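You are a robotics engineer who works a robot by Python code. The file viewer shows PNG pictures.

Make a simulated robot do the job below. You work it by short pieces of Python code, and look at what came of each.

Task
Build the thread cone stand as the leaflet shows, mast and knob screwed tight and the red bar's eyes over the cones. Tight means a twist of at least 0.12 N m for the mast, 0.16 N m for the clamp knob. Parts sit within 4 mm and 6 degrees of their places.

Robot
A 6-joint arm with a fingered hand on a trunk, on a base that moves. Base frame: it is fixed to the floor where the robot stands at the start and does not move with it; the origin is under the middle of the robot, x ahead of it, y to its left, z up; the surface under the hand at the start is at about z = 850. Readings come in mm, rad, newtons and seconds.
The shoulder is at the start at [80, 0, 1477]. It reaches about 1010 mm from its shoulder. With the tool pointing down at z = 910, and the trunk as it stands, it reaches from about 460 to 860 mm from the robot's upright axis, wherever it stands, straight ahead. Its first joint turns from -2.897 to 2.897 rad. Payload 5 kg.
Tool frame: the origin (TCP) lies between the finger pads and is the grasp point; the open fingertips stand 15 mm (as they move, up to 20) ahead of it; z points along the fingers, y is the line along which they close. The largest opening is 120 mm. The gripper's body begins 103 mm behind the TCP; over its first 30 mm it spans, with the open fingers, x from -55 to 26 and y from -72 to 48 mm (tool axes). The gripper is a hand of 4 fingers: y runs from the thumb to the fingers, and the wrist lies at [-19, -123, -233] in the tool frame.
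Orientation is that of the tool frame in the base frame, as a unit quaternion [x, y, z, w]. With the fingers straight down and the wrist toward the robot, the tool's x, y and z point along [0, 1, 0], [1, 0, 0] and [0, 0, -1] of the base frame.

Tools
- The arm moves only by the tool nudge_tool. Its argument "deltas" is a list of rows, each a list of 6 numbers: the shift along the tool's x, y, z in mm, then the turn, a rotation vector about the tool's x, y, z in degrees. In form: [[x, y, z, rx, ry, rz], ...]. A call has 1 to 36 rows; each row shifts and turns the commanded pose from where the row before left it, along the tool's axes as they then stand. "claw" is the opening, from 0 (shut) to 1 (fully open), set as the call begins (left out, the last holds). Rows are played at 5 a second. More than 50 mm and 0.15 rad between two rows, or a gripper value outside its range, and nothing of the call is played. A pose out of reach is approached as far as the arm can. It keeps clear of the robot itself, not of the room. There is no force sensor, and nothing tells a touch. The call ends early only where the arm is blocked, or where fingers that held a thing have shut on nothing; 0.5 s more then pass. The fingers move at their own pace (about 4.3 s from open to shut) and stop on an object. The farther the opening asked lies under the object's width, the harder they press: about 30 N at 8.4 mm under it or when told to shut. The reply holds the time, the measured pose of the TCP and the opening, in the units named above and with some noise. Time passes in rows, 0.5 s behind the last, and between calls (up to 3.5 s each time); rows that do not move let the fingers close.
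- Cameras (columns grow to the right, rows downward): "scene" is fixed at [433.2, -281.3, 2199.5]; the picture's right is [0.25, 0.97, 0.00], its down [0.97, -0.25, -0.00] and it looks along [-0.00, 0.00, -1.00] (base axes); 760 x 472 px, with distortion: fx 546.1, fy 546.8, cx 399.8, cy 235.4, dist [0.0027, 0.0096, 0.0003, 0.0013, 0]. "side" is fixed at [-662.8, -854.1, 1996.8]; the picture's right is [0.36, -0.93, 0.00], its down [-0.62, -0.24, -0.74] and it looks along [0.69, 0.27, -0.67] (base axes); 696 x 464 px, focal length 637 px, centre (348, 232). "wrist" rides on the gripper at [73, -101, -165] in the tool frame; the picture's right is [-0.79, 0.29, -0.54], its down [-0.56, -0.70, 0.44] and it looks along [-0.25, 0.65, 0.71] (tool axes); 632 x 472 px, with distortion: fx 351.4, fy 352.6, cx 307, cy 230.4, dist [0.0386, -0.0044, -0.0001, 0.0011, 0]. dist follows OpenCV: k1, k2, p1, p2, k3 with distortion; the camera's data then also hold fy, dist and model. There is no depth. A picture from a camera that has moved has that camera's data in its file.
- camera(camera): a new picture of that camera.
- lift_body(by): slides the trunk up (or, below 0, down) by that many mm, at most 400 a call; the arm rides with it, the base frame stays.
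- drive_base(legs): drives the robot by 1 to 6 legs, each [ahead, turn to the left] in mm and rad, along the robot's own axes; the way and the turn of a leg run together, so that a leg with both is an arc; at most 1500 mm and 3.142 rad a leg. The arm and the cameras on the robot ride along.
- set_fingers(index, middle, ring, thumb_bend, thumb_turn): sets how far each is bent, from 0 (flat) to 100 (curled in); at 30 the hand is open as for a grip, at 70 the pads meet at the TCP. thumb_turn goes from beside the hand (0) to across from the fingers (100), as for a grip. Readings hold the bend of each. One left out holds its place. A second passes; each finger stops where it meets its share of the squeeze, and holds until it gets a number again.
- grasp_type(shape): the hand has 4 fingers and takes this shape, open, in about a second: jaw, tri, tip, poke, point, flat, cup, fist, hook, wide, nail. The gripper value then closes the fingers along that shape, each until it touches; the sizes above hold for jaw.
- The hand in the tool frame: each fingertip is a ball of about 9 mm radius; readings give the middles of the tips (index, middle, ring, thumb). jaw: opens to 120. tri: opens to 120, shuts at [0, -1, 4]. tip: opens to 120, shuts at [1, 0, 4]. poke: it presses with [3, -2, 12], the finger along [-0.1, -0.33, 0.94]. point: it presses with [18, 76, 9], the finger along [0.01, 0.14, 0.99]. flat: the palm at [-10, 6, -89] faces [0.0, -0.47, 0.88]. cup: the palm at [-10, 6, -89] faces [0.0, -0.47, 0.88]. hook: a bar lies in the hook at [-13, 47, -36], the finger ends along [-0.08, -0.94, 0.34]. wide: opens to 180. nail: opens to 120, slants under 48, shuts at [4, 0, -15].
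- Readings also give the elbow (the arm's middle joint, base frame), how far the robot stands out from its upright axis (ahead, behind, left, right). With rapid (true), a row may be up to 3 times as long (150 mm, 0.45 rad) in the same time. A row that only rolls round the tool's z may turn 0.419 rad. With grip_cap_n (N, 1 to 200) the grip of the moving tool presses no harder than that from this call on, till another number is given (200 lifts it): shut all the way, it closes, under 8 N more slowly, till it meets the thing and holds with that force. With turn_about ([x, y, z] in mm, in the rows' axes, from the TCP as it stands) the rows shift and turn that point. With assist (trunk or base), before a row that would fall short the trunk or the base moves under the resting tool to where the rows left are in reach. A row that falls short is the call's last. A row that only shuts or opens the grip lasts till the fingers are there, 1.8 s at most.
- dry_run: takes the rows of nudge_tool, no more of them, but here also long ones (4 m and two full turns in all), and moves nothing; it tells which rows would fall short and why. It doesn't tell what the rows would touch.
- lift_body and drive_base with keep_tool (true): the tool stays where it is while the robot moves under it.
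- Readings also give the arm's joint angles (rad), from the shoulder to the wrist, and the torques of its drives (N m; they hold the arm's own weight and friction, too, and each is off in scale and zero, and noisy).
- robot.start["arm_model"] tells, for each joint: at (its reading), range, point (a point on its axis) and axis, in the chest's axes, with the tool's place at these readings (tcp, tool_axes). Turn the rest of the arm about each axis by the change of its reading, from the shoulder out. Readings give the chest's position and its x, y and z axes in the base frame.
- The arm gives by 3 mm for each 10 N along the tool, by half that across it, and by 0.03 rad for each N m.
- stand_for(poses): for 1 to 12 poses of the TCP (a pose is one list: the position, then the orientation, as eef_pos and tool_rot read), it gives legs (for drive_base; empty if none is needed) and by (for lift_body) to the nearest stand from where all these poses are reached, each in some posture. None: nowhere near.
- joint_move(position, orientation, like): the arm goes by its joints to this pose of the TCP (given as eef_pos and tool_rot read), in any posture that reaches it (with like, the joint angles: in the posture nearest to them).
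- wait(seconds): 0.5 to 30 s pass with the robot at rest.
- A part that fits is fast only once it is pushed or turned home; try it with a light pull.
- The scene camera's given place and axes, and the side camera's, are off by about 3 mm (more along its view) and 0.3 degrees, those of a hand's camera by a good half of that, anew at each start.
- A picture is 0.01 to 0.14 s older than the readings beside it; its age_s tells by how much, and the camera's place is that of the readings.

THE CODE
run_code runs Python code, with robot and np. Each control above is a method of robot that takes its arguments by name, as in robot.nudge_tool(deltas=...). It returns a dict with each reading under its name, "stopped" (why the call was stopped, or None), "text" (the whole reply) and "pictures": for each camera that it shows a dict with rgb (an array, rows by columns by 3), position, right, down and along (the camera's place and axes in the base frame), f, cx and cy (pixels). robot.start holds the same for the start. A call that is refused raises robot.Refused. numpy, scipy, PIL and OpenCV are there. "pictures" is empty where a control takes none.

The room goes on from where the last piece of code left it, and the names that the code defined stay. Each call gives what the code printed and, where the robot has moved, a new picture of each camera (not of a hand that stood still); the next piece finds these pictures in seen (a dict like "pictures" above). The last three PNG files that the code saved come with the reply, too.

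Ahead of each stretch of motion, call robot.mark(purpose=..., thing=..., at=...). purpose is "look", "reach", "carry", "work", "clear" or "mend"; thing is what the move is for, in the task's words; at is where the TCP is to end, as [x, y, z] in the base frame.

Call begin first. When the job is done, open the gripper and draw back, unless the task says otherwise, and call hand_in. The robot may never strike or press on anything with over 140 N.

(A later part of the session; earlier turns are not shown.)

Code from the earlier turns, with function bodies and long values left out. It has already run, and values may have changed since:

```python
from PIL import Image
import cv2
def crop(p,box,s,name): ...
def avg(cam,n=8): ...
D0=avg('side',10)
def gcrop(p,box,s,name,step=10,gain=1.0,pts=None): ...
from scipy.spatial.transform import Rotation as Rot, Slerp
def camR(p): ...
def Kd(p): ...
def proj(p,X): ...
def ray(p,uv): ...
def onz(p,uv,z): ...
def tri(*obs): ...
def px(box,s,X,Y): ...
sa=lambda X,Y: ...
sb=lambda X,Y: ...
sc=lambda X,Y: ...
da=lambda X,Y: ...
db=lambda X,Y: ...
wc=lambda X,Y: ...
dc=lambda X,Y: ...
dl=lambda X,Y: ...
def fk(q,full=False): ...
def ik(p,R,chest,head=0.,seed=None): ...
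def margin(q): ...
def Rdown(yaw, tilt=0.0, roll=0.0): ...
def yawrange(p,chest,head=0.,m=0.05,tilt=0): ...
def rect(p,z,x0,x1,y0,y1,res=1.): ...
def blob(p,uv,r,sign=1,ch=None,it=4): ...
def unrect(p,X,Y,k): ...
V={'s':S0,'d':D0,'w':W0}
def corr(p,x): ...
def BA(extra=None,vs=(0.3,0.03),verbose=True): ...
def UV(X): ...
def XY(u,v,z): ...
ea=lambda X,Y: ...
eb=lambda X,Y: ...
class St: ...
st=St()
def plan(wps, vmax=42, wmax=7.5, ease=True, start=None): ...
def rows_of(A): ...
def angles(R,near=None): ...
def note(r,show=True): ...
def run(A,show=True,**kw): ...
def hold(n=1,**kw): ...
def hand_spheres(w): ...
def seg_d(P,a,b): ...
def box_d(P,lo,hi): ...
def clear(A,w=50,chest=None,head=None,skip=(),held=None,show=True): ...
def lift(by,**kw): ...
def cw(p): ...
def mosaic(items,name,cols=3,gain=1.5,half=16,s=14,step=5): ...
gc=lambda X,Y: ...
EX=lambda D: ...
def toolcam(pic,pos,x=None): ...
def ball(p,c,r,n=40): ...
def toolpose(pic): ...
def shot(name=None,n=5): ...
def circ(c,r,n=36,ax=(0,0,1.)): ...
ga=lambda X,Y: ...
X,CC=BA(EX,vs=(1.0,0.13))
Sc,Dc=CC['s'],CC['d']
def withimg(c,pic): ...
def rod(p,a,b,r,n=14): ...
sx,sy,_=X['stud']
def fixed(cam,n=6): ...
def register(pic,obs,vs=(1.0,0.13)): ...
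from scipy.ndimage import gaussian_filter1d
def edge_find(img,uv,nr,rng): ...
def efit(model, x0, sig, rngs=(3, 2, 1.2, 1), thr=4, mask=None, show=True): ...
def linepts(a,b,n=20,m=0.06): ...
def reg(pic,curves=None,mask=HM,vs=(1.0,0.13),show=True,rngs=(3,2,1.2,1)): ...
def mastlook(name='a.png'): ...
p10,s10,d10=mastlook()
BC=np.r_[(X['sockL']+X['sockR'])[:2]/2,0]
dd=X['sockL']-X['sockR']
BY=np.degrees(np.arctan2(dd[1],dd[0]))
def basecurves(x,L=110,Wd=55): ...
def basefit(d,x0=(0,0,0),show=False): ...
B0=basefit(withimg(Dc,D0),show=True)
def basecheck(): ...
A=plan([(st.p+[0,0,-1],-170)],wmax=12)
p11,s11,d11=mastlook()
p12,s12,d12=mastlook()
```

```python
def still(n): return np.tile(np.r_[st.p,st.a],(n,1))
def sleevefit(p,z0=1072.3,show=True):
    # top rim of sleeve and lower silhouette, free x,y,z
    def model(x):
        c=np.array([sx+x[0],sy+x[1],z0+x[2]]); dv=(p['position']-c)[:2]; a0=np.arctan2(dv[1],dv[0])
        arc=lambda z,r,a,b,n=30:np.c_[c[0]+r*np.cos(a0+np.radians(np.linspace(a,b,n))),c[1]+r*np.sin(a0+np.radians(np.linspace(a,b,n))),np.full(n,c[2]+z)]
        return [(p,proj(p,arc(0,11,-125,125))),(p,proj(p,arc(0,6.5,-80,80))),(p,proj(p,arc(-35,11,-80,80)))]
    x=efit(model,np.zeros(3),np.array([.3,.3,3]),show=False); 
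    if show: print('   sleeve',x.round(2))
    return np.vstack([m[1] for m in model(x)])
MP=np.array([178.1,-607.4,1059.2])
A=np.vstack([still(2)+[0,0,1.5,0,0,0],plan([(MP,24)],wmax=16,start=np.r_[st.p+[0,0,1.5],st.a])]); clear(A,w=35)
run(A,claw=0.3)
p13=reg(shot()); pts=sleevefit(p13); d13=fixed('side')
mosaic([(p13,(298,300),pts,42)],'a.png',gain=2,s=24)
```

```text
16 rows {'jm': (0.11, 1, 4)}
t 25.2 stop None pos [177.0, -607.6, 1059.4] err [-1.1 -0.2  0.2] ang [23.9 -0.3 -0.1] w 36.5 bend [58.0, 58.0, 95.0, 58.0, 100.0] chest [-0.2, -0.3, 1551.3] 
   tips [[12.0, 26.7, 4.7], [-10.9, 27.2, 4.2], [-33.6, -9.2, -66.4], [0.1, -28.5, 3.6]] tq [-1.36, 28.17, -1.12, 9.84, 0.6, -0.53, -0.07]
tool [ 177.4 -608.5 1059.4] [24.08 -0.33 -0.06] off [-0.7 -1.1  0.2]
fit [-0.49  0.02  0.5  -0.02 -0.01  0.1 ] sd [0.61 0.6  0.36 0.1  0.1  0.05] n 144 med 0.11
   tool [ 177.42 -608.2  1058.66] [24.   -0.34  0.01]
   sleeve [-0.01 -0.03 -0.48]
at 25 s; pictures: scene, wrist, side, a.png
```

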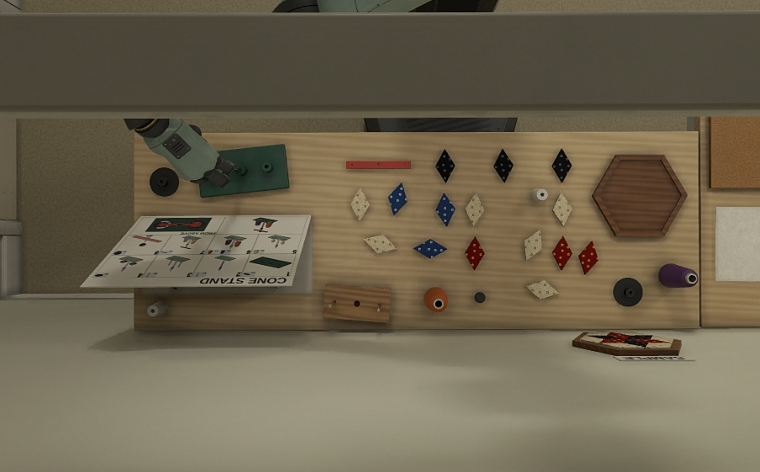

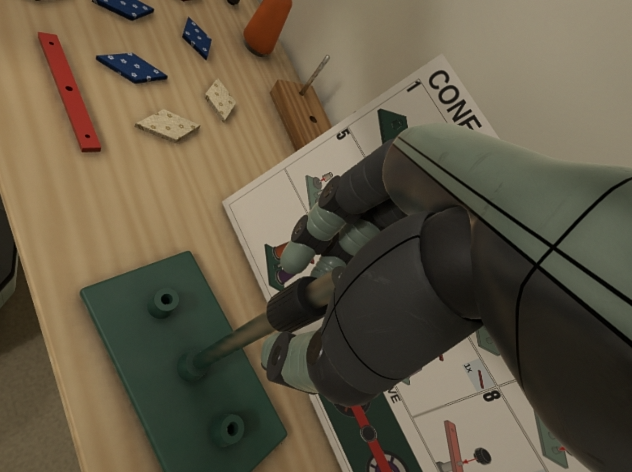

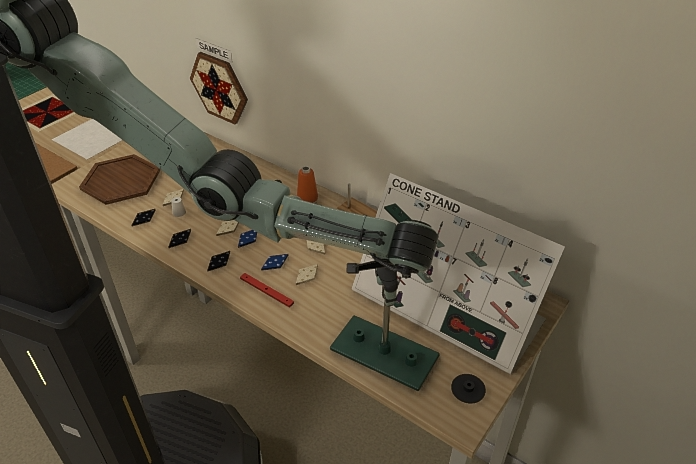

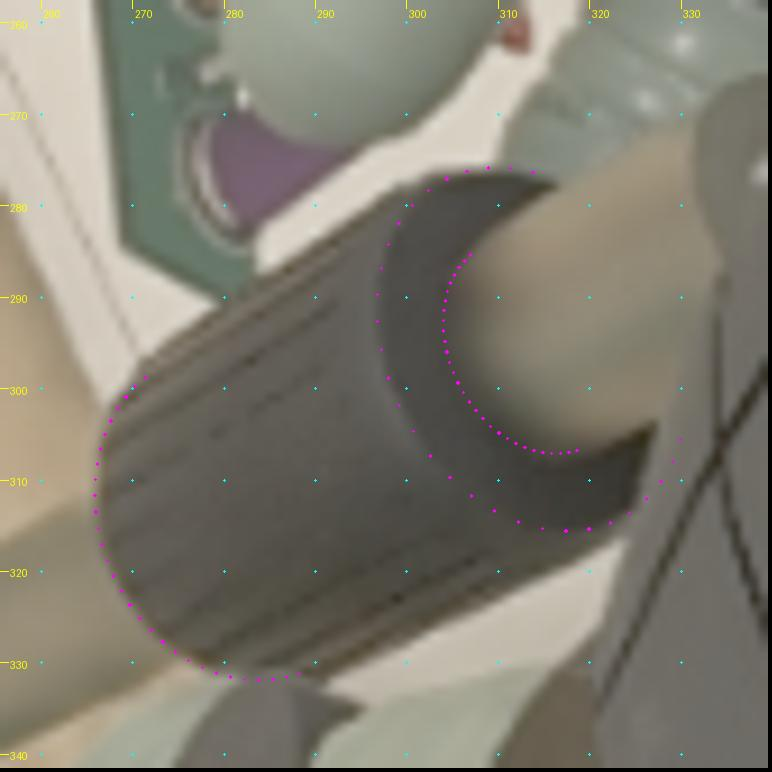

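```python
def ribs(p,zt=1071.5,rng=(-75,75)):
    dv=(p['position']-[sx,sy,0])[:2]; a0=np.degrees(np.arctan2(dv[1],dv[0]))
    th=np.arange(rng[0],rng[1],0.5); zz=np.arange(zt-7,zt-32,-0.5); T,Z=np.meshgrid(th,zz)
    P=np.c_[sx+11.2*np.cos(np.radians(a0+T.ravel())),sy+11.2*np.sin(np.radians(a0+T.ravel())),Z.ravel()]; uv=proj(p,P).astype(np.float32)
    im=cv2.remap(p['rgb'].astype(np.float32).mean(2),uv[:,0].reshape(T.shape),uv[:,1].reshape(T.shape),cv2.INTER_CUBIC)
    return np.clip(128+12*(im-gaussian_filter1d(im,20,axis=1)),0,255).astype(np.uint8)
def ribview(ps,name='b.png'):
    Image.fromarray(np.vstack([np.vstack([ribs(p),np.zeros((2,300),np.uint8)]) for p in ps])).resize((1200,52*len(ps)*2)).save(name)
run(still(1)+[0.5,-0.5,0,0,0,0],claw=0,grip_cap_n=8)
print(st.last['gripper_width'])
if st.last['gripper_width']>20: hold(1)
pa=reg(shot())
run(plan([(st.p+[-0.5,0,-1.0],-74)],wmax=13))
b=basecheck(); pb=reg(shot()); sleevefit(pb); ps=[p10,p11,p12,p13,pa,pb]
if abs(b[2])<0.5:
    run(plan([(st.p+[0,0.3,-0.4],-172)],wmax=13))
    b=basecheck(); pc=reg(shot()); sleevefit(pc); ps.append(pc)
ribview(ps)
for q in (p10,p11,p12): sleevefit(q)
mosaic([(q,(298,300),[],42) for q in ps[-3:]],'a.png',gain=2)
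```

```text
t 27.1 stop None pos [179.9, -608.2, 1058.9] err [ 1.3 -0.3 -0.3] ang [23.7 -0.2 -0. ] w 15.2 bend [65.0, 66.0, 98.0, 64.0, 100.0] chest [-0.1, -0.1, 1551.3] 
   tips [[10.2, 15.8, 4.5], [-10.9, 15.4, 5.0], [-32.8, -8.2, -71.0], [0.5, -19.3, 4.1]] tq [-0.51, 27.18, -1.12, 9.55, 0.46, -0.47, -0.11]
15.2
tool [ 179.1 -608.8 1060.7] [23.77 -0.29  0.03] off [ 0.5 -0.9  1.5]
fit [-0.69  0.96  1.07 -0.07 -0.03  0.05] sd [0.61 0.6  0.37 0.1  0.1  0.05] n 142 med 0.1
   tool [ 178.84 -609.2  1058.96] [23.71 -0.23  0.06]
t 29.6 stop None pos [178.5, -610.0, 1058.4] err [ 0.4 -2.1  0.2] ang [-73.9  -0.3  -0.2] w 15.7 bend [65.0, 66.0, 100.0, 63.0, 100.0] chest [-0.6, 0.6, 1551.5] 
   tips [[11.5, 14.9, 5.2], [-10.9, 15.4, 5.0], [-34.0, -5.1, -76.4], [-0.8, -20.7, 3.7]] tq [-0.57, 20.26, -0.35, 10.9, -0.26, 1.6, -0.07]
   base moved [-0.01 -0.06 -0.01]
tool [ 178.3 -608.9 1059.8] [-73.88  -0.34  -0.08] off [ 0.2 -1.   1.6]
fit [-0.07  0.28  1.46 -0.    0.07  0.04] sd [0.64 0.62 0.3  0.09 0.09 0.08] n 124 med 0.11
   tool [ 177.93 -609.88 1058.71] [-73.94  -0.39  -0.11]
   sleeve [-0.14 -0.06 -1.14]
t 32.1 stop None pos [177.7, -608.1, 1057.7] err [-0.4 -0.5 -0.1] ang [-172.    -0.2    0.1] w 15.7 bend [66.0, 67.0, 100.0, 63.0, 100.0] chest [-0.1, -0.6, 1552.2] 
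   tips [[10.9, 14.0, 5.1], [-11.2, 15.0, 3.8], [-34.0, -5.1, -76.4], [-1.6, -19.9, 2.6]] tq [-0.79, 26.04, -0.25, 10.97, -2.05, 0.9, 0.02]
   base moved [-0.04 -0.09 -0.01]
tool [ 178.9 -609.5 1058.9] [-171.9    -0.17   -0.06] off [ 0.8 -1.9  1.1]
fit [ 0.1  -0.33  1.31  0.06  0.04  0.06] sd [0.62 0.59 0.37 0.09 0.1  0.06] n 144 med 0.11
   tool [ 177.53 -609.51 1058.24] [-171.92   -0.25   -0.03]
   sleeve [-0.25 -0.11 -1.73]
   sleeve [0.17 0.13 0.22]
   sleeve [-0.02 -0.3  -0.93]
   sleeve [-0.5  -0.22 -1.06]
at 32 s; pictures: scene, wrist, side, b.png, a.png
```

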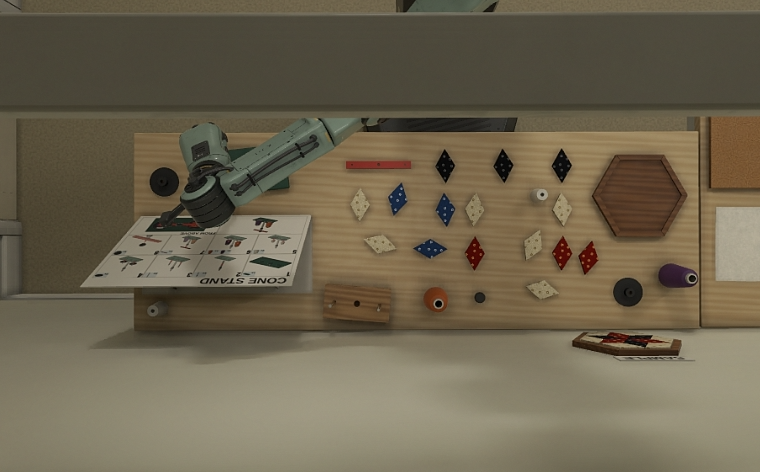

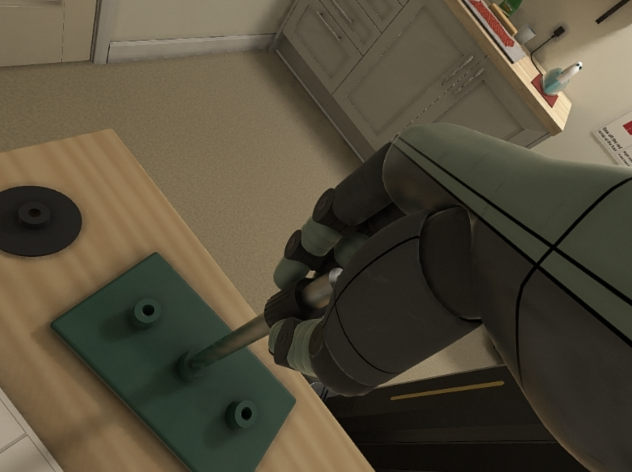

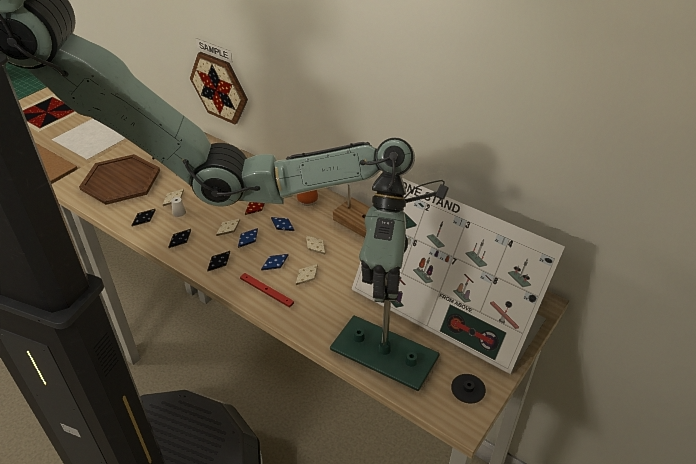

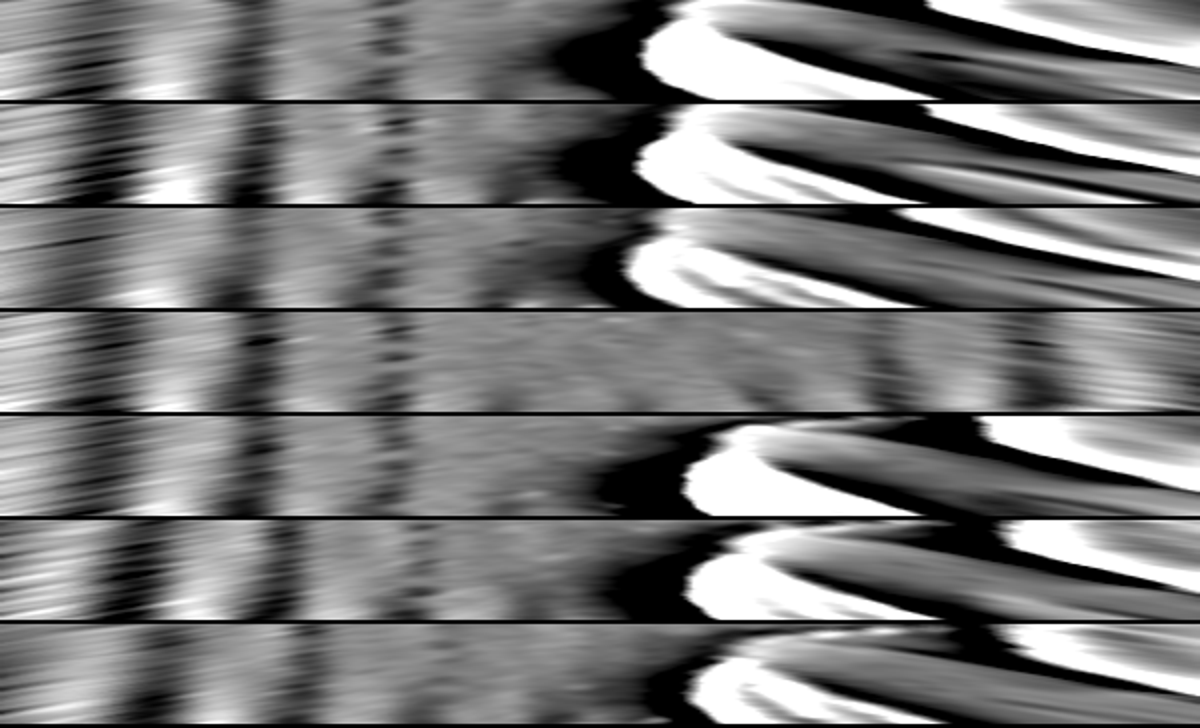

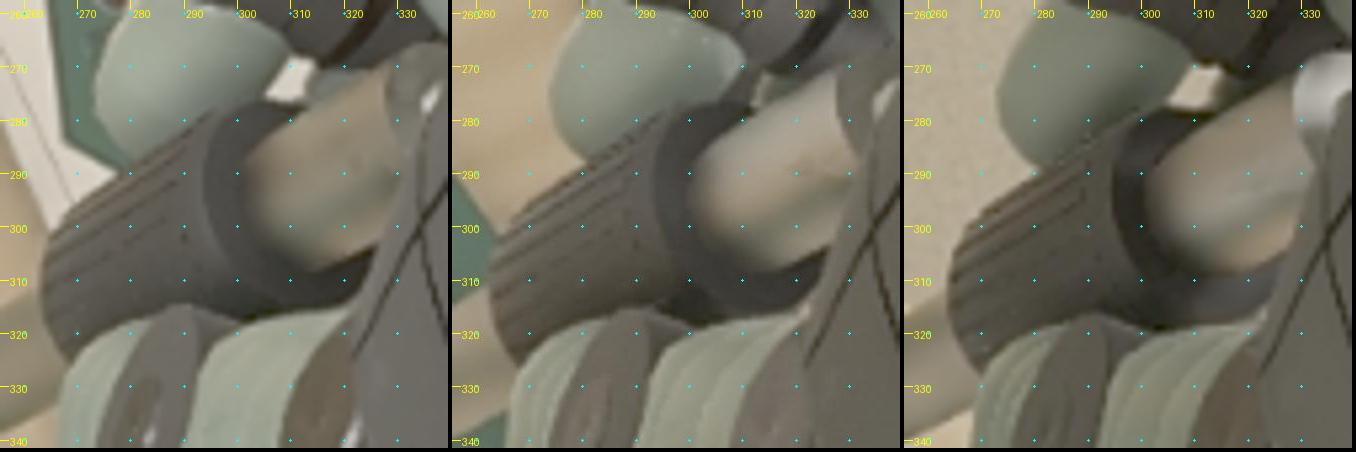

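```python
def back(z,yaw=24):
    A=np.vstack([still(2)+[0,0,0.8,0,0,0],plan([([178.5,-607.8,z],yaw)],wmax=16,start=np.r_[st.p+[0,0,0.8],st.a])]); run(A,claw=0.27,show=False)
back(1058.4)
po=reg(shot()); sleevefit(po)
hold(1,claw=0,grip_cap_n=8)
pa=reg(shot())
run(plan([([178.2,-607.3,st.p[2]-0.6],-66)],wmax=13))
b=basecheck(); pb=reg(shot()); sleevefit(pb); ps=[pc,po,pa,pb]
ribview(ps)
```

```text
tool [ 178.4 -609.3 1059.8] [24.01 -0.29 -0.16] off [-0.1 -1.5  1.4]
fit [-0.85  0.    0.25 -0.02 -0.06  0.1 ] sd [0.61 0.6  0.37 0.1  0.1  0.05] n 140 med 0.08
   tool [ 177.91 -608.66 1059.01] [23.95 -0.27 -0.06]
   sleeve [-0.06 -0.02 -1.21]
t 38.3 stop None pos [178.5, -609.1, 1060.2] err [ 0.  -1.3  1.8] ang [23.7 -0.1 -0.1] w 15.9 bend [64.0, 65.0, 98.0, 65.0, 100.0] chest [-0.1, -0.5, 1552.2] 
   tips [[10.8, 17.6, 4.9], [-11.4, 17.0, 4.2], [-33.1, -7.8, -72.0], [-0.1, -18.2, 2.9]] tq [-1.05, 27.52, -1.16, 9.07, 0.94, -0.45, -0.13]
tool [ 177.7 -608.8 1060.5] [23.83 -0.2  -0.04] off [-0.8 -1.   2.1]
fit [-0.17  0.55  0.51 -0.05  0.01  0.05] sd [0.62 0.61 0.37 0.1  0.1  0.05] n 140 med 0.11
   tool [ 177.59 -609.21 1059.74] [23.76 -0.17 -0.03]
t 40.5 stop None pos [179.2, -607.0, 1059.2] err [1.  0.3 1.4] ang [-66.1  -0.2   0.2] w 15.5 bend [64.0, 65.0, 100.0, 65.0, 100.0] chest [-0.2, 0.4, 1552.0] 
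   tips [[10.8, 17.6, 4.9], [-10.6, 15.3, 3.5], [-32.7, -4.5, -76.7], [-0.3, -17.9, 3.6]] tq [-0.28, 20.15, -1.24, 10.47, -0.38, 1.87, -0.11]
   base moved [-0.01 -0.08  0.  ]
tool [ 177.7 -608.1 1059.7] [-66.22  -0.22   0.1 ] off [-0.5 -0.8  1.9]
fit [-0.11 -0.02  0.95  0.08 -0.03 -0.06] sd [0.65 0.63 0.54 0.09 0.1  0.1 ] n 90 med 0.13
   tool [ 178.12 -608.89 1058.99] [-66.12  -0.26   0.1 ]
   sleeve [ 0.19 -0.4  -2.05]
at 40 s; pictures: scene, wrist, side, b.png
```

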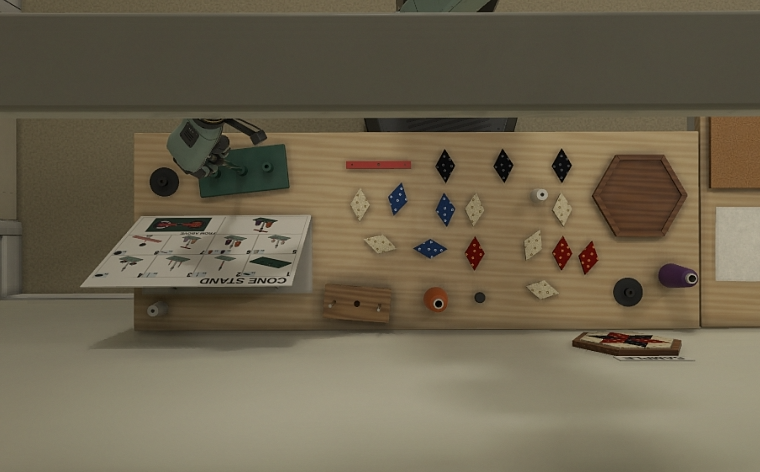

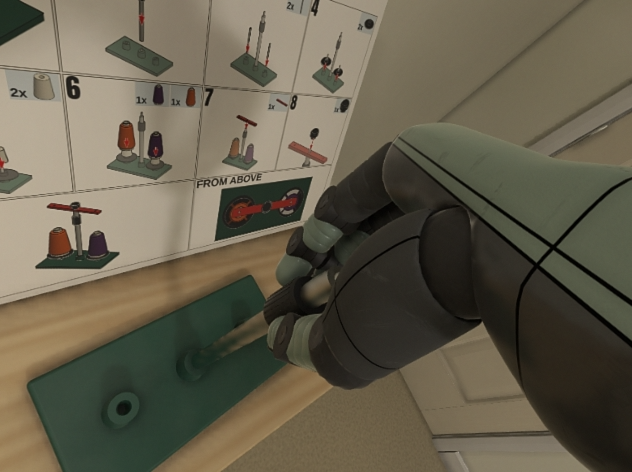

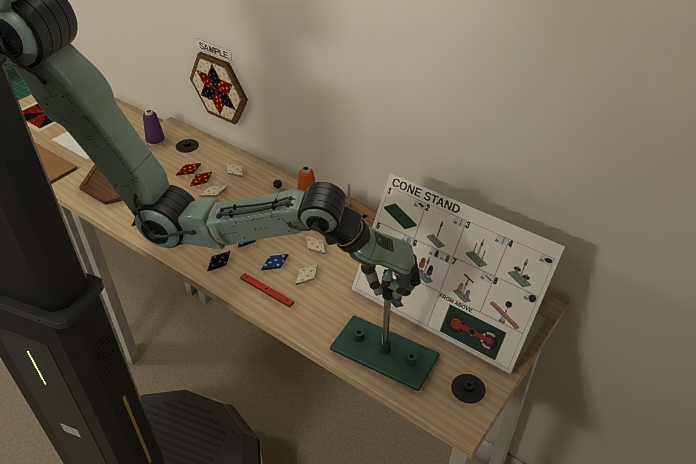

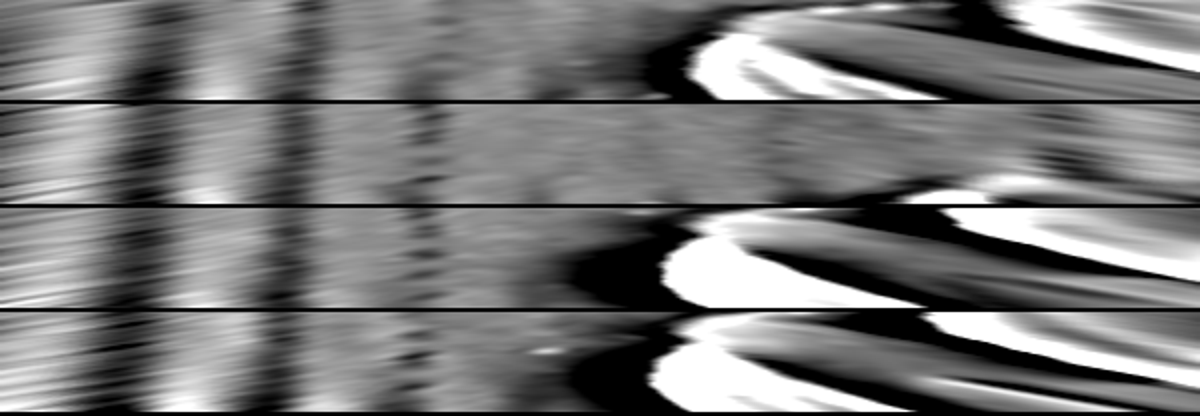

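```python
def ribphase(p):
    im=ribs(p).astype(float).mean(0); th=np.arange(-75,75,0.5); m=(th>-66)&(th<-15); v=(im[m]-im[m].mean())*np.hanning(m.sum()+20)[10:-10]
    return np.angle((v*np.exp(2j*np.pi*th[m]/17.)).sum())/(2*np.pi)*17
def slip(a,b): return (ribphase(b)-ribphase(a)+8.5)%17-8.5
print(slip(pa,pb))
run(plan([([178.2,-607.3,st.p[2]-0.4],-172.4)],wmax=13))
b=basecheck(); pc=reg(shot()); sleevefit(pc); ps=[pa,pb,pc]; print('slip',slip(pb,pc))
ribview(ps)
```

```text
-1.4363835503950177
t 42.7 stop None pos [179.5, -608.2, 1059.0] err [ 1.3 -0.9  1.6] ang [-172.1    0.1    0.3] w 15.3 bend [65.0, 65.0, 100.0, 65.0, 100.0] chest [0.5, -0.5, 1552.5] 
   tips [[10.5, 16.0, 5.3], [-10.6, 15.3, 3.5], [-32.7, -4.5, -76.7], [-0.5, -19.3, 3.0]] tq [1.73, 24.9, -0.64, 10.28, -2.55, 0.21, 0.03]
   base moved [-0.07 -0.1   0.  ]
tool [ 181.1 -608.9 1058.9] [-172.22    0.02    0.46] off [ 2.9 -1.6  1.5]
fit [ 0.52 -1.65  1.15  0.2   0.07  0.  ] sd [0.63 0.59 0.37 0.09 0.1  0.06] n 143 med 0.12
   tool [ 178.5  -609.65 1059.41] [-172.14   -0.17    0.47]
   sleeve [-0.25  0.01 -2.48]
slip 3.341364348579299
at 43 s; pictures: scene, wrist, side, b.png
```

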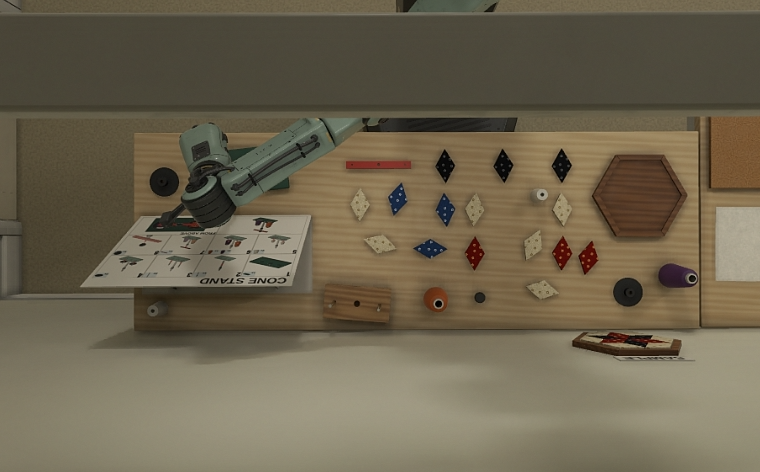

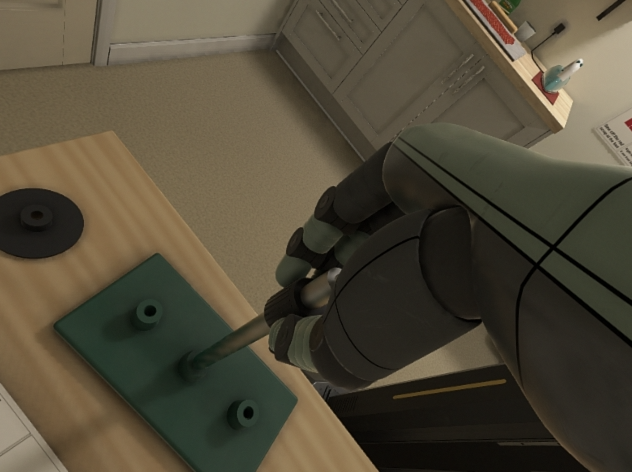

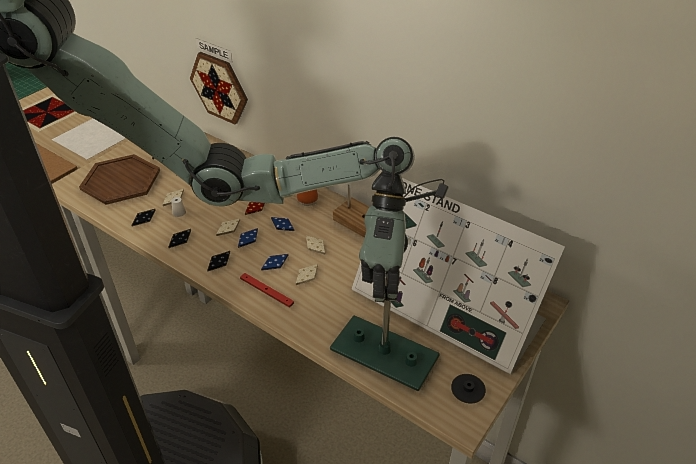

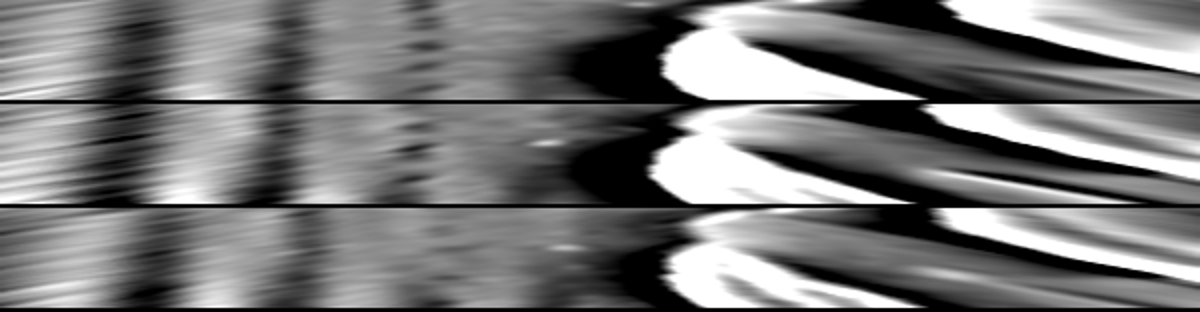

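```python
back(1057.6)
po=reg(shot()); sleevefit(po)
hold(1,claw=0,grip_cap_n=8)
pa=reg(shot())
run(plan([([178.0,-607.4,st.p[2]-0.4],-50)],wmax=13))
b=basecheck(); pb=reg(shot()); sleevefit(pb); ps=[pc,po,pa,pb]; print('slip',slip(pa,pb))
ribview(ps)
```

```text
tool [ 176.4 -608.3 1059.4] [24.13 -0.01  0.15] off [-2.1 -0.5  1.8]
fit [-0.18  0.02  0.37 -0.01 -0.    0.02] sd [0.62 0.61 0.36 0.1  0.1  0.05] n 144 med 0.12
   tool [ 176.5  -608.22 1059.03] [24.11 -0.01  0.17]
   sleeve [-0.09 -0.13 -1.62]
t 49.1 stop None pos [178.6, -608.1, 1059.0] err [ 0.1 -0.3  1.4] ang [24.  0.  0.] w 16.1 bend [66.0, 65.0, 98.0, 64.0, 100.0] chest [-0.2, -0.1, 1551.7] 
   tips [[11.0, 15.3, 4.3], [-11.2, 16.8, 4.8], [-34.1, -8.5, -72.7], [0.2, -19.8, 2.5]] tq [0.47, 28.8, -1.5, 10.04, 0.51, -0.2, -0.04]
tool [ 177.6 -608.5 1060.6] [24.08  0.02  0.05] off [-0.9 -0.7  3. ]
fit [-1.08  0.2   1.15 -0.02 -0.04  0.14] sd [0.62 0.61 0.36 0.1  0.1  0.05] n 143 med 0.11
   tool [ 177.52 -607.92 1058.97] [23.99  0.02  0.16]
t 51.1 stop None pos [178.9, -607.8, 1059.0] err [ 0.9 -0.4  1.8] ang [-50.1  -0.1  -0. ] w 16.4 bend [66.0, 65.0, 100.0, 64.0, 100.0] chest [1.2, -0.2, 1552.2] 
   tips [[11.9, 14.9, 5.9], [-11.2, 15.5, 5.2], [-32.9, -5.0, -78.5], [0.7, -18.9, 2.8]] tq [0.62, 22.88, -0.79, 12.32, 0.04, 1.55, -0.07]
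   base moved [-0.03 -0.06 -0.01]
tool [ 178.8 -608.1 1059.8] [-50.01  -0.37   0.02] off [ 0.8 -0.7  2.6]
fit [-0.05  0.49  0.41 -0.03  0.03 -0.02] sd [0.65 0.63 0.57 0.11 0.1  0.12] n 74 med 0.14
   tool [ 178.36 -608.31 1059.33] [-50.01  -0.36  -0.02]
   sleeve [ 0.12 -0.18 -2.22]
slip 2.5667474491090942
at 51 s; pictures: scene, wrist, side, b.png
```

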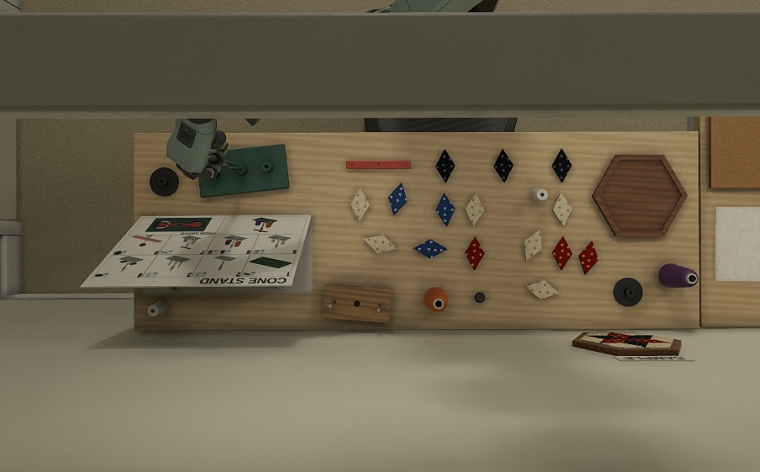

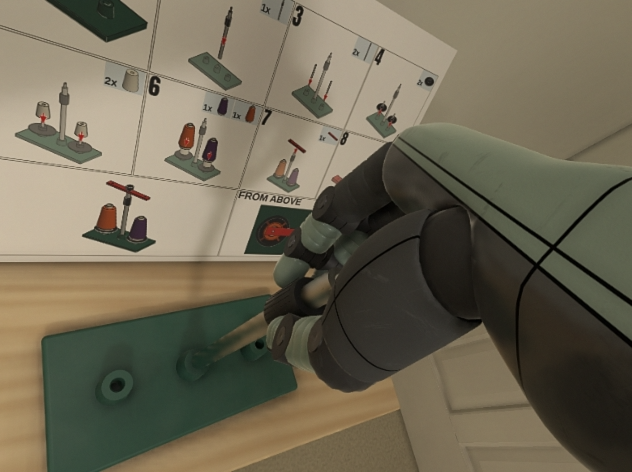

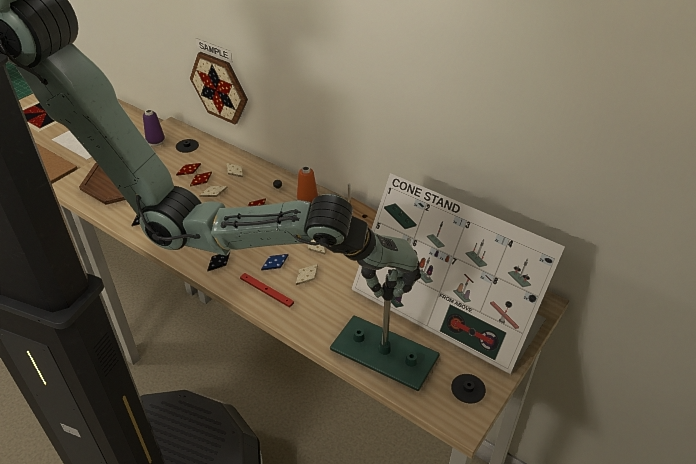

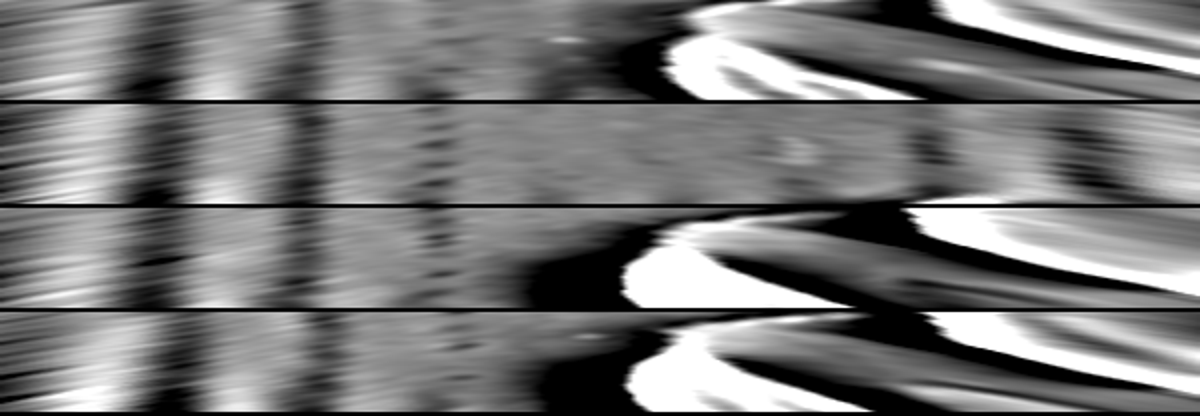

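```python
ps=[pb]
for y in (-107.3,-164.6):
    run(plan([([178.0,-607.6,st.p[2]-0.1],y)],wmax=13))
    b=basecheck(); pc=reg(shot()); sleevefit(pc); s_=slip(ps[-1],pc); print('slip',s_); ps.append(pc)
    if abs(s_)>4 or abs(b[2])>0.5: break
ribview(ps)
```

```text
t 52.7 stop None pos [179.7, -607.1, 1058.2] err [1.7 0.5 1.1] ang [-107.5    0.1   -0.1] w 16.3 bend [66.0, 66.0, 100.0, 64.0, 100.0] chest [1.3, -0.7, 1552.2] 
   tips [[11.9, 14.9, 5.9], [-11.1, 16.2, 4.4], [-32.9, -5.0, -78.5], [0.7, -18.9, 2.8]] tq [2.05, 20.69, -0.91, 12.32, -2.0, 1.29, -0.18]
   base moved [-0.05 -0.07 -0.01]
tool [ 179.7 -608.  1058.9] [-107.52    0.02   -0.09] off [ 1.7 -0.4  1.8]
fit [ 0.58 -0.34  0.99  0.07  0.1   0.02] sd [0.61 0.64 0.29 0.09 0.09 0.07] n 144 med 0.12
   tool [ 178.66 -609.13 1058.89] [-107.54   -0.1    -0.13]
   sleeve [ 0.54 -0.1  -1.57]
slip -0.30623811598697515
t 54.1 stop None pos [179.3, -607.6, 1057.9] err [1.3 0.  0.9] ang [-164.7   -0.1   -0.1] w 16.5 bend [67.0, 66.0, 100.0, 63.0, 100.0] chest [1.0, -0.2, 1552.1] 
   tips [[11.4, 13.9, 4.5], [-11.2, 15.2, 4.1], [-32.9, -5.0, -78.5], [-0.4, -20.5, 2.3]] tq [1.64, 23.62, -1.11, 10.06, -2.23, -0.09, -0.11]
   base moved [-0.09 -0.08 -0.  ]
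tool [ 179.6 -609.3 1058.8] [-164.79   -0.14   -0.08] off [ 1.6 -1.7  1.8]
fit [ 0.4  -0.94  1.37  0.17  0.04 -0.07] sd [0.62 0.6  0.37 0.09 0.1  0.06] n 144 med 0.12
   tool [ 177.47 -609.92 1058.77] [-164.67   -0.27   -0.11]
   sleeve [-0.46 -0.3  -3.08]
slip 3.325859251658116
at 54 s; pictures: scene, wrist, side, b.png
```

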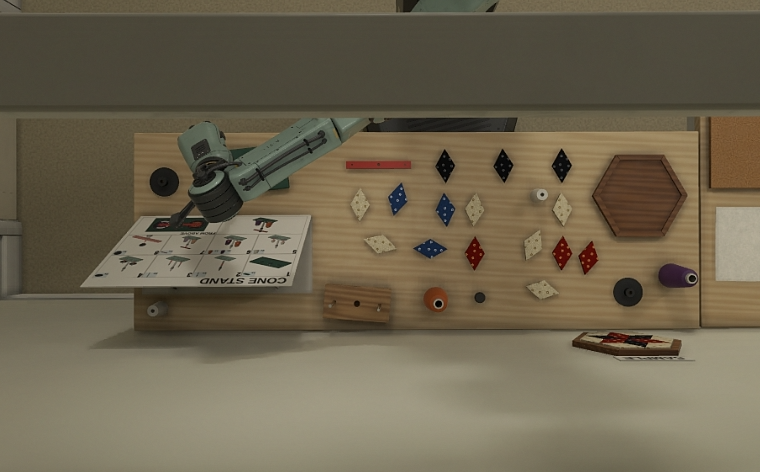

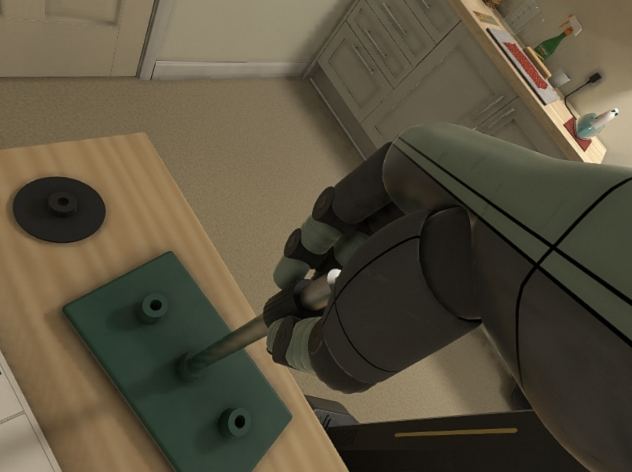

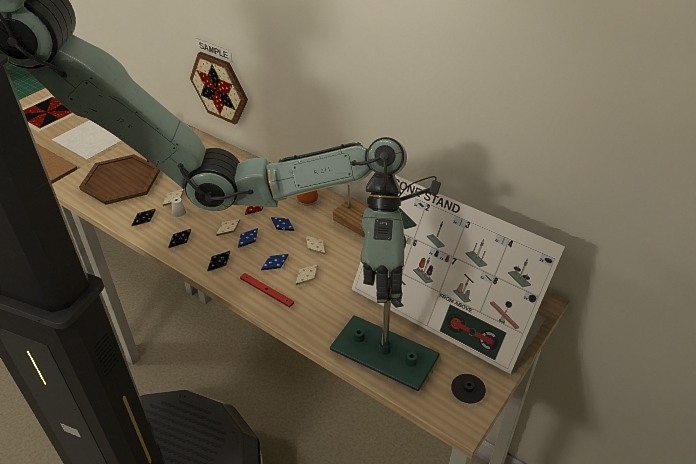

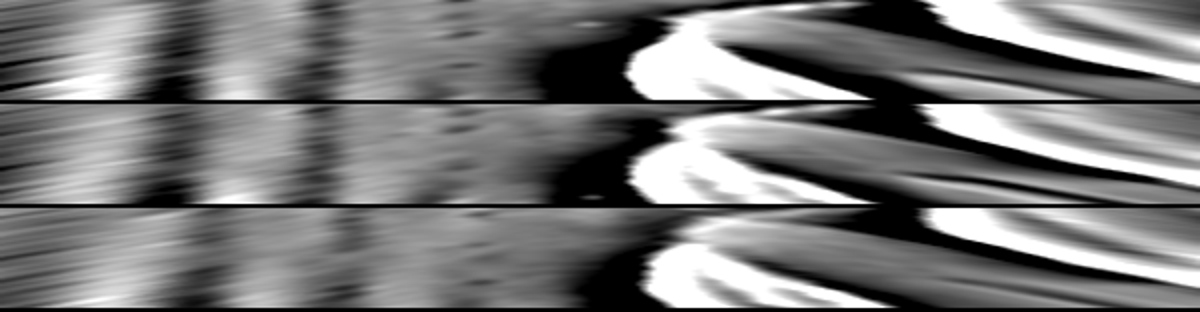

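```python
back(1057.0)
po=reg(shot()); sleevefit(po)
hold(1,claw=0,grip_cap_n=10)
ps=[reg(shot())]
for y in (-33.3,-74.2,-115.1,-156):
    run(plan([([178.0,-607.5,st.p[2]-0.1],y)],wmax=13))
    b=basecheck(); pc=reg(shot(),show=False); sleevefit(pc); s_=slip(ps[-1],pc); print('slip',s_); ps.append(pc)
    if abs(s_)>4 or abs(b[2])>0.5: break
ribview(ps)
```

```text
tool [ 176.5 -608.2 1059.9] [24.27 -0.17 -0.16] off [-2.  -0.4  2.9]
fit [-0.51  0.32  1.26 -0.02  0.01  0.06] sd [0.62 0.61 0.37 0.1  0.1  0.05] n 142 med 0.12
   tool [ 176.92 -608.11 1058.55] [24.21 -0.17 -0.13]
   sleeve [-0.06 -0.04 -2.16]
t 60.0 stop None pos [176.8, -606.7, 1057.7] err [-1.7  1.1  0.7] ang [24.  -0.2 -0.3] w 16.2 bend [66.0, 64.0, 98.0, 64.0, 100.0] chest [0.4, 0.1, 1551.2] 
   tips [[12.3, 15.0, 5.4], [-10.6, 17.9, 5.0], [-32.7, -8.0, -70.3], [-0.1, -18.1, 3.5]] tq [-0.2, 28.85, -0.88, 9.66, 0.68, -0.23, -0.08]
tool [ 177.7 -607.4 1059.1] [24.1  -0.16 -0.15] off [-0.8  0.4  2.1]
fit [-0.57  0.7  -0.05 -0.12 -0.02  0.11] sd [0.62 0.6  0.37 0.1  0.1  0.05] n 143 med 0.11
   tool [ 176.74 -607.85 1058.28] [23.97 -0.08 -0.1 ]
t 61.7 stop None pos [178.1, -606.5, 1058.1] err [0.1 1.  1.2] ang [-33.5  -0.1   0.1] w 14.0 bend [65.0, 64.0, 100.0, 65.0, 100.0] chest [0.9, -0.2, 1552.2] 
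   tips [[12.3, 15.0, 5.4], [-11.1, 16.8, 4.4], [-33.0, -5.2, -78.2], [-0.1, -18.1, 3.5]] tq [0.86, 25.44, -1.05, 11.65, 0.12, 1.75, -0.17]
   base moved [-0.07 -0.1  -0.01]
tool [ 177.7 -606.7 1059.4] [-33.63  -0.18  -0.04] off [-0.3  0.8  2.5]
   sleeve [ 0.29  0.38 -2.05]
slip 1.6802827763377817
t 63.0 stop None pos [179.1, -606.7, 1058.4] err [1.1 0.8 1.6] ang [-74.4  -0.4   0.1] w 14.1 bend [65.0, 65.0, 100.0, 64.0, 100.0] chest [1.2, -0.2, 1552.2] 
   tips [[12.3, 15.0, 5.4], [-11.1, 16.8, 4.4], [-33.0, -5.2, -78.2], [1.3, -17.1, 3.1]] tq [1.79, 22.68, -0.33, 13.05, -1.02, 2.51, -0.2]
   base moved [-0.08 -0.13 -0.  ]
tool [ 180.  -607.1 1060.4] [-74.47  -0.29   0.02] off [2.  0.4 3.6]
   sleeve [ 0.55 -0.37 -2.57]
slip -2.473890635074965
t 64.5 stop None pos [179.3, -608.3, 1059.4] err [ 1.3 -0.8  2.7] ang [-115.2   -0.1    0.4] w 14.5 bend [66.0, 65.0, 100.0, 64.0, 100.0] chest [1.1, -0.6, 1552.3] 
   tips [[11.8, 14.2, 4.7], [-10.9, 15.4, 4.3], [-33.0, -5.2, -78.2], [-0.1, -19.5, 3.1]] tq [3.35, 21.48, -1.33, 11.55, -2.45, 1.24, -0.17]
   base moved [-0.   -0.1   0.01]
tool [ 179.9 -608.2 1058.7] [-115.2    -0.25    0.38] off [ 1.9 -0.7  2. ]
   sleeve [-0.42  0.21 -2.85]
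slip 7.919284709611922
at 64 s; pictures: scene, wrist, side, b.png
```

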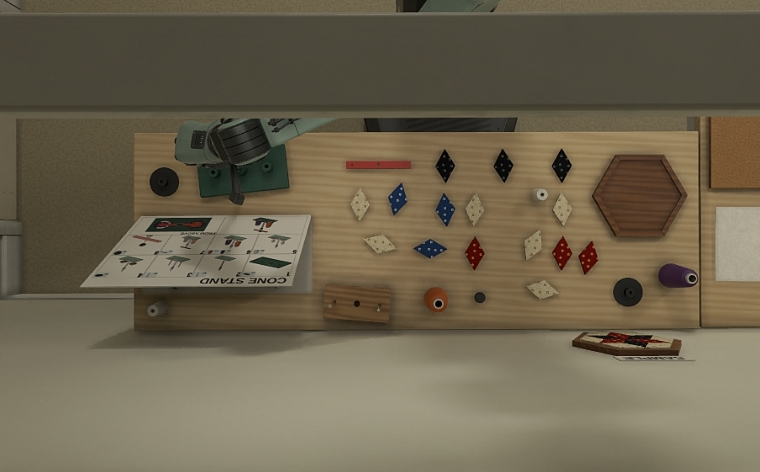

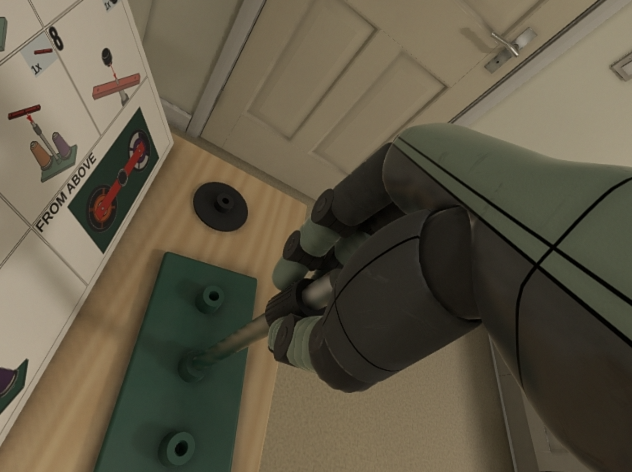

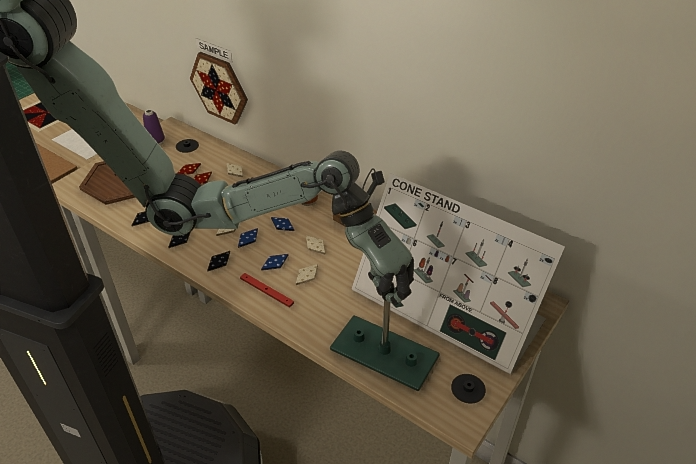

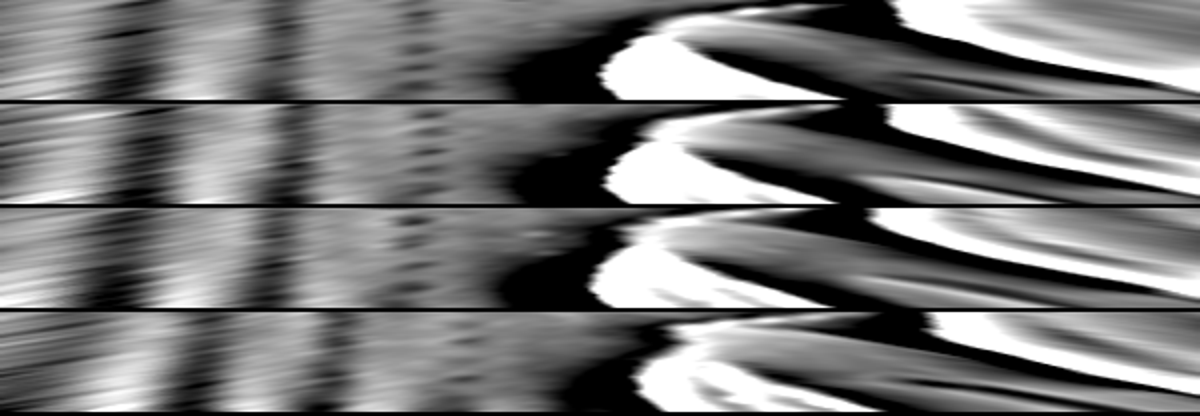

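```python
def sleevepos(p,z0=1069.8):
    def model(x):
        c=np.array([sx+x[0],sy+x[1],z0+x[2]]); dv=(p['position']-c)[:2]; a0=np.arctan2(dv[1],dv[0])
        arc=lambda z,r,a,b,n=30:np.c_[c[0]+r*np.cos(a0+np.radians(np.linspace(a,b,n))),c[1]+r*np.sin(a0+np.radians(np.linspace(a,b,n))),np.full(n,c[2]+z)]
        s=np.array([-np.sin(a0),np.cos(a0),0])
        return [(p,proj(p,q)) for q in (arc(0,11,-135,20),arc(0,6.5,-85,85),linepts(c+6.5*s,c+6.5*s+[0,0,6],6),linepts(c-6.5*s,c-6.5*s+[0,0,6],6))]
    return efit(model,np.zeros(3),np.array([2,2,.3]),show=False)+[sx,sy,z0]
def ribs(p,rng=(-75,75)):
    if 'slv' not in p: p['slv']=sleevepos(p)
    c=p['slv']; dv=(p['position']-c)[:2]; a0=np.degrees(np.arctan2(dv[1],dv[0]))
    th=np.arange(rng[0],rng[1],0.5); zz=np.arange(c[2]-7,c[2]-31.9,-0.5); T,Z=np.meshgrid(th,zz)
    P=np.c_[c[0]+11.2*np.cos(np.radians(a0+T.ravel())),c[1]+11.2*np.sin(np.radians(a0+T.ravel())),Z.ravel()]; uv=proj(p,P).astype(np.float32)
    im=cv2.remap(p['rgb'].astype(np.float32).mean(2),uv[:,0].reshape(T.shape),uv[:,1].reshape(T.shape),cv2.INTER_CUBIC)
    return np.clip(128+12*(im-gaussian_filter1d(im,20,axis=1)),0,255).astype(np.uint8)
print([round(ribphase(q),1) for q in ps],[(q['tR'].T@(q['slv']-q['tp'])).round(2) for q in ps]); ribview(ps)
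mosaic([(q,(298,300),[],42) for q in ps],'a.png',gain=2,cols=4)
```

```text
[np.float64(2.1), np.float64(3.8), np.float64(4.2), np.float64(5.2)] [array([ -1.79,   1.22, -11.57]), array([ -0.83,   1.06, -11.25]), array([ -0.54,   0.84, -11.03]), array([ -0.97,  -0.44, -11.79])]
at 64 s; pictures: b.png, a.png
```

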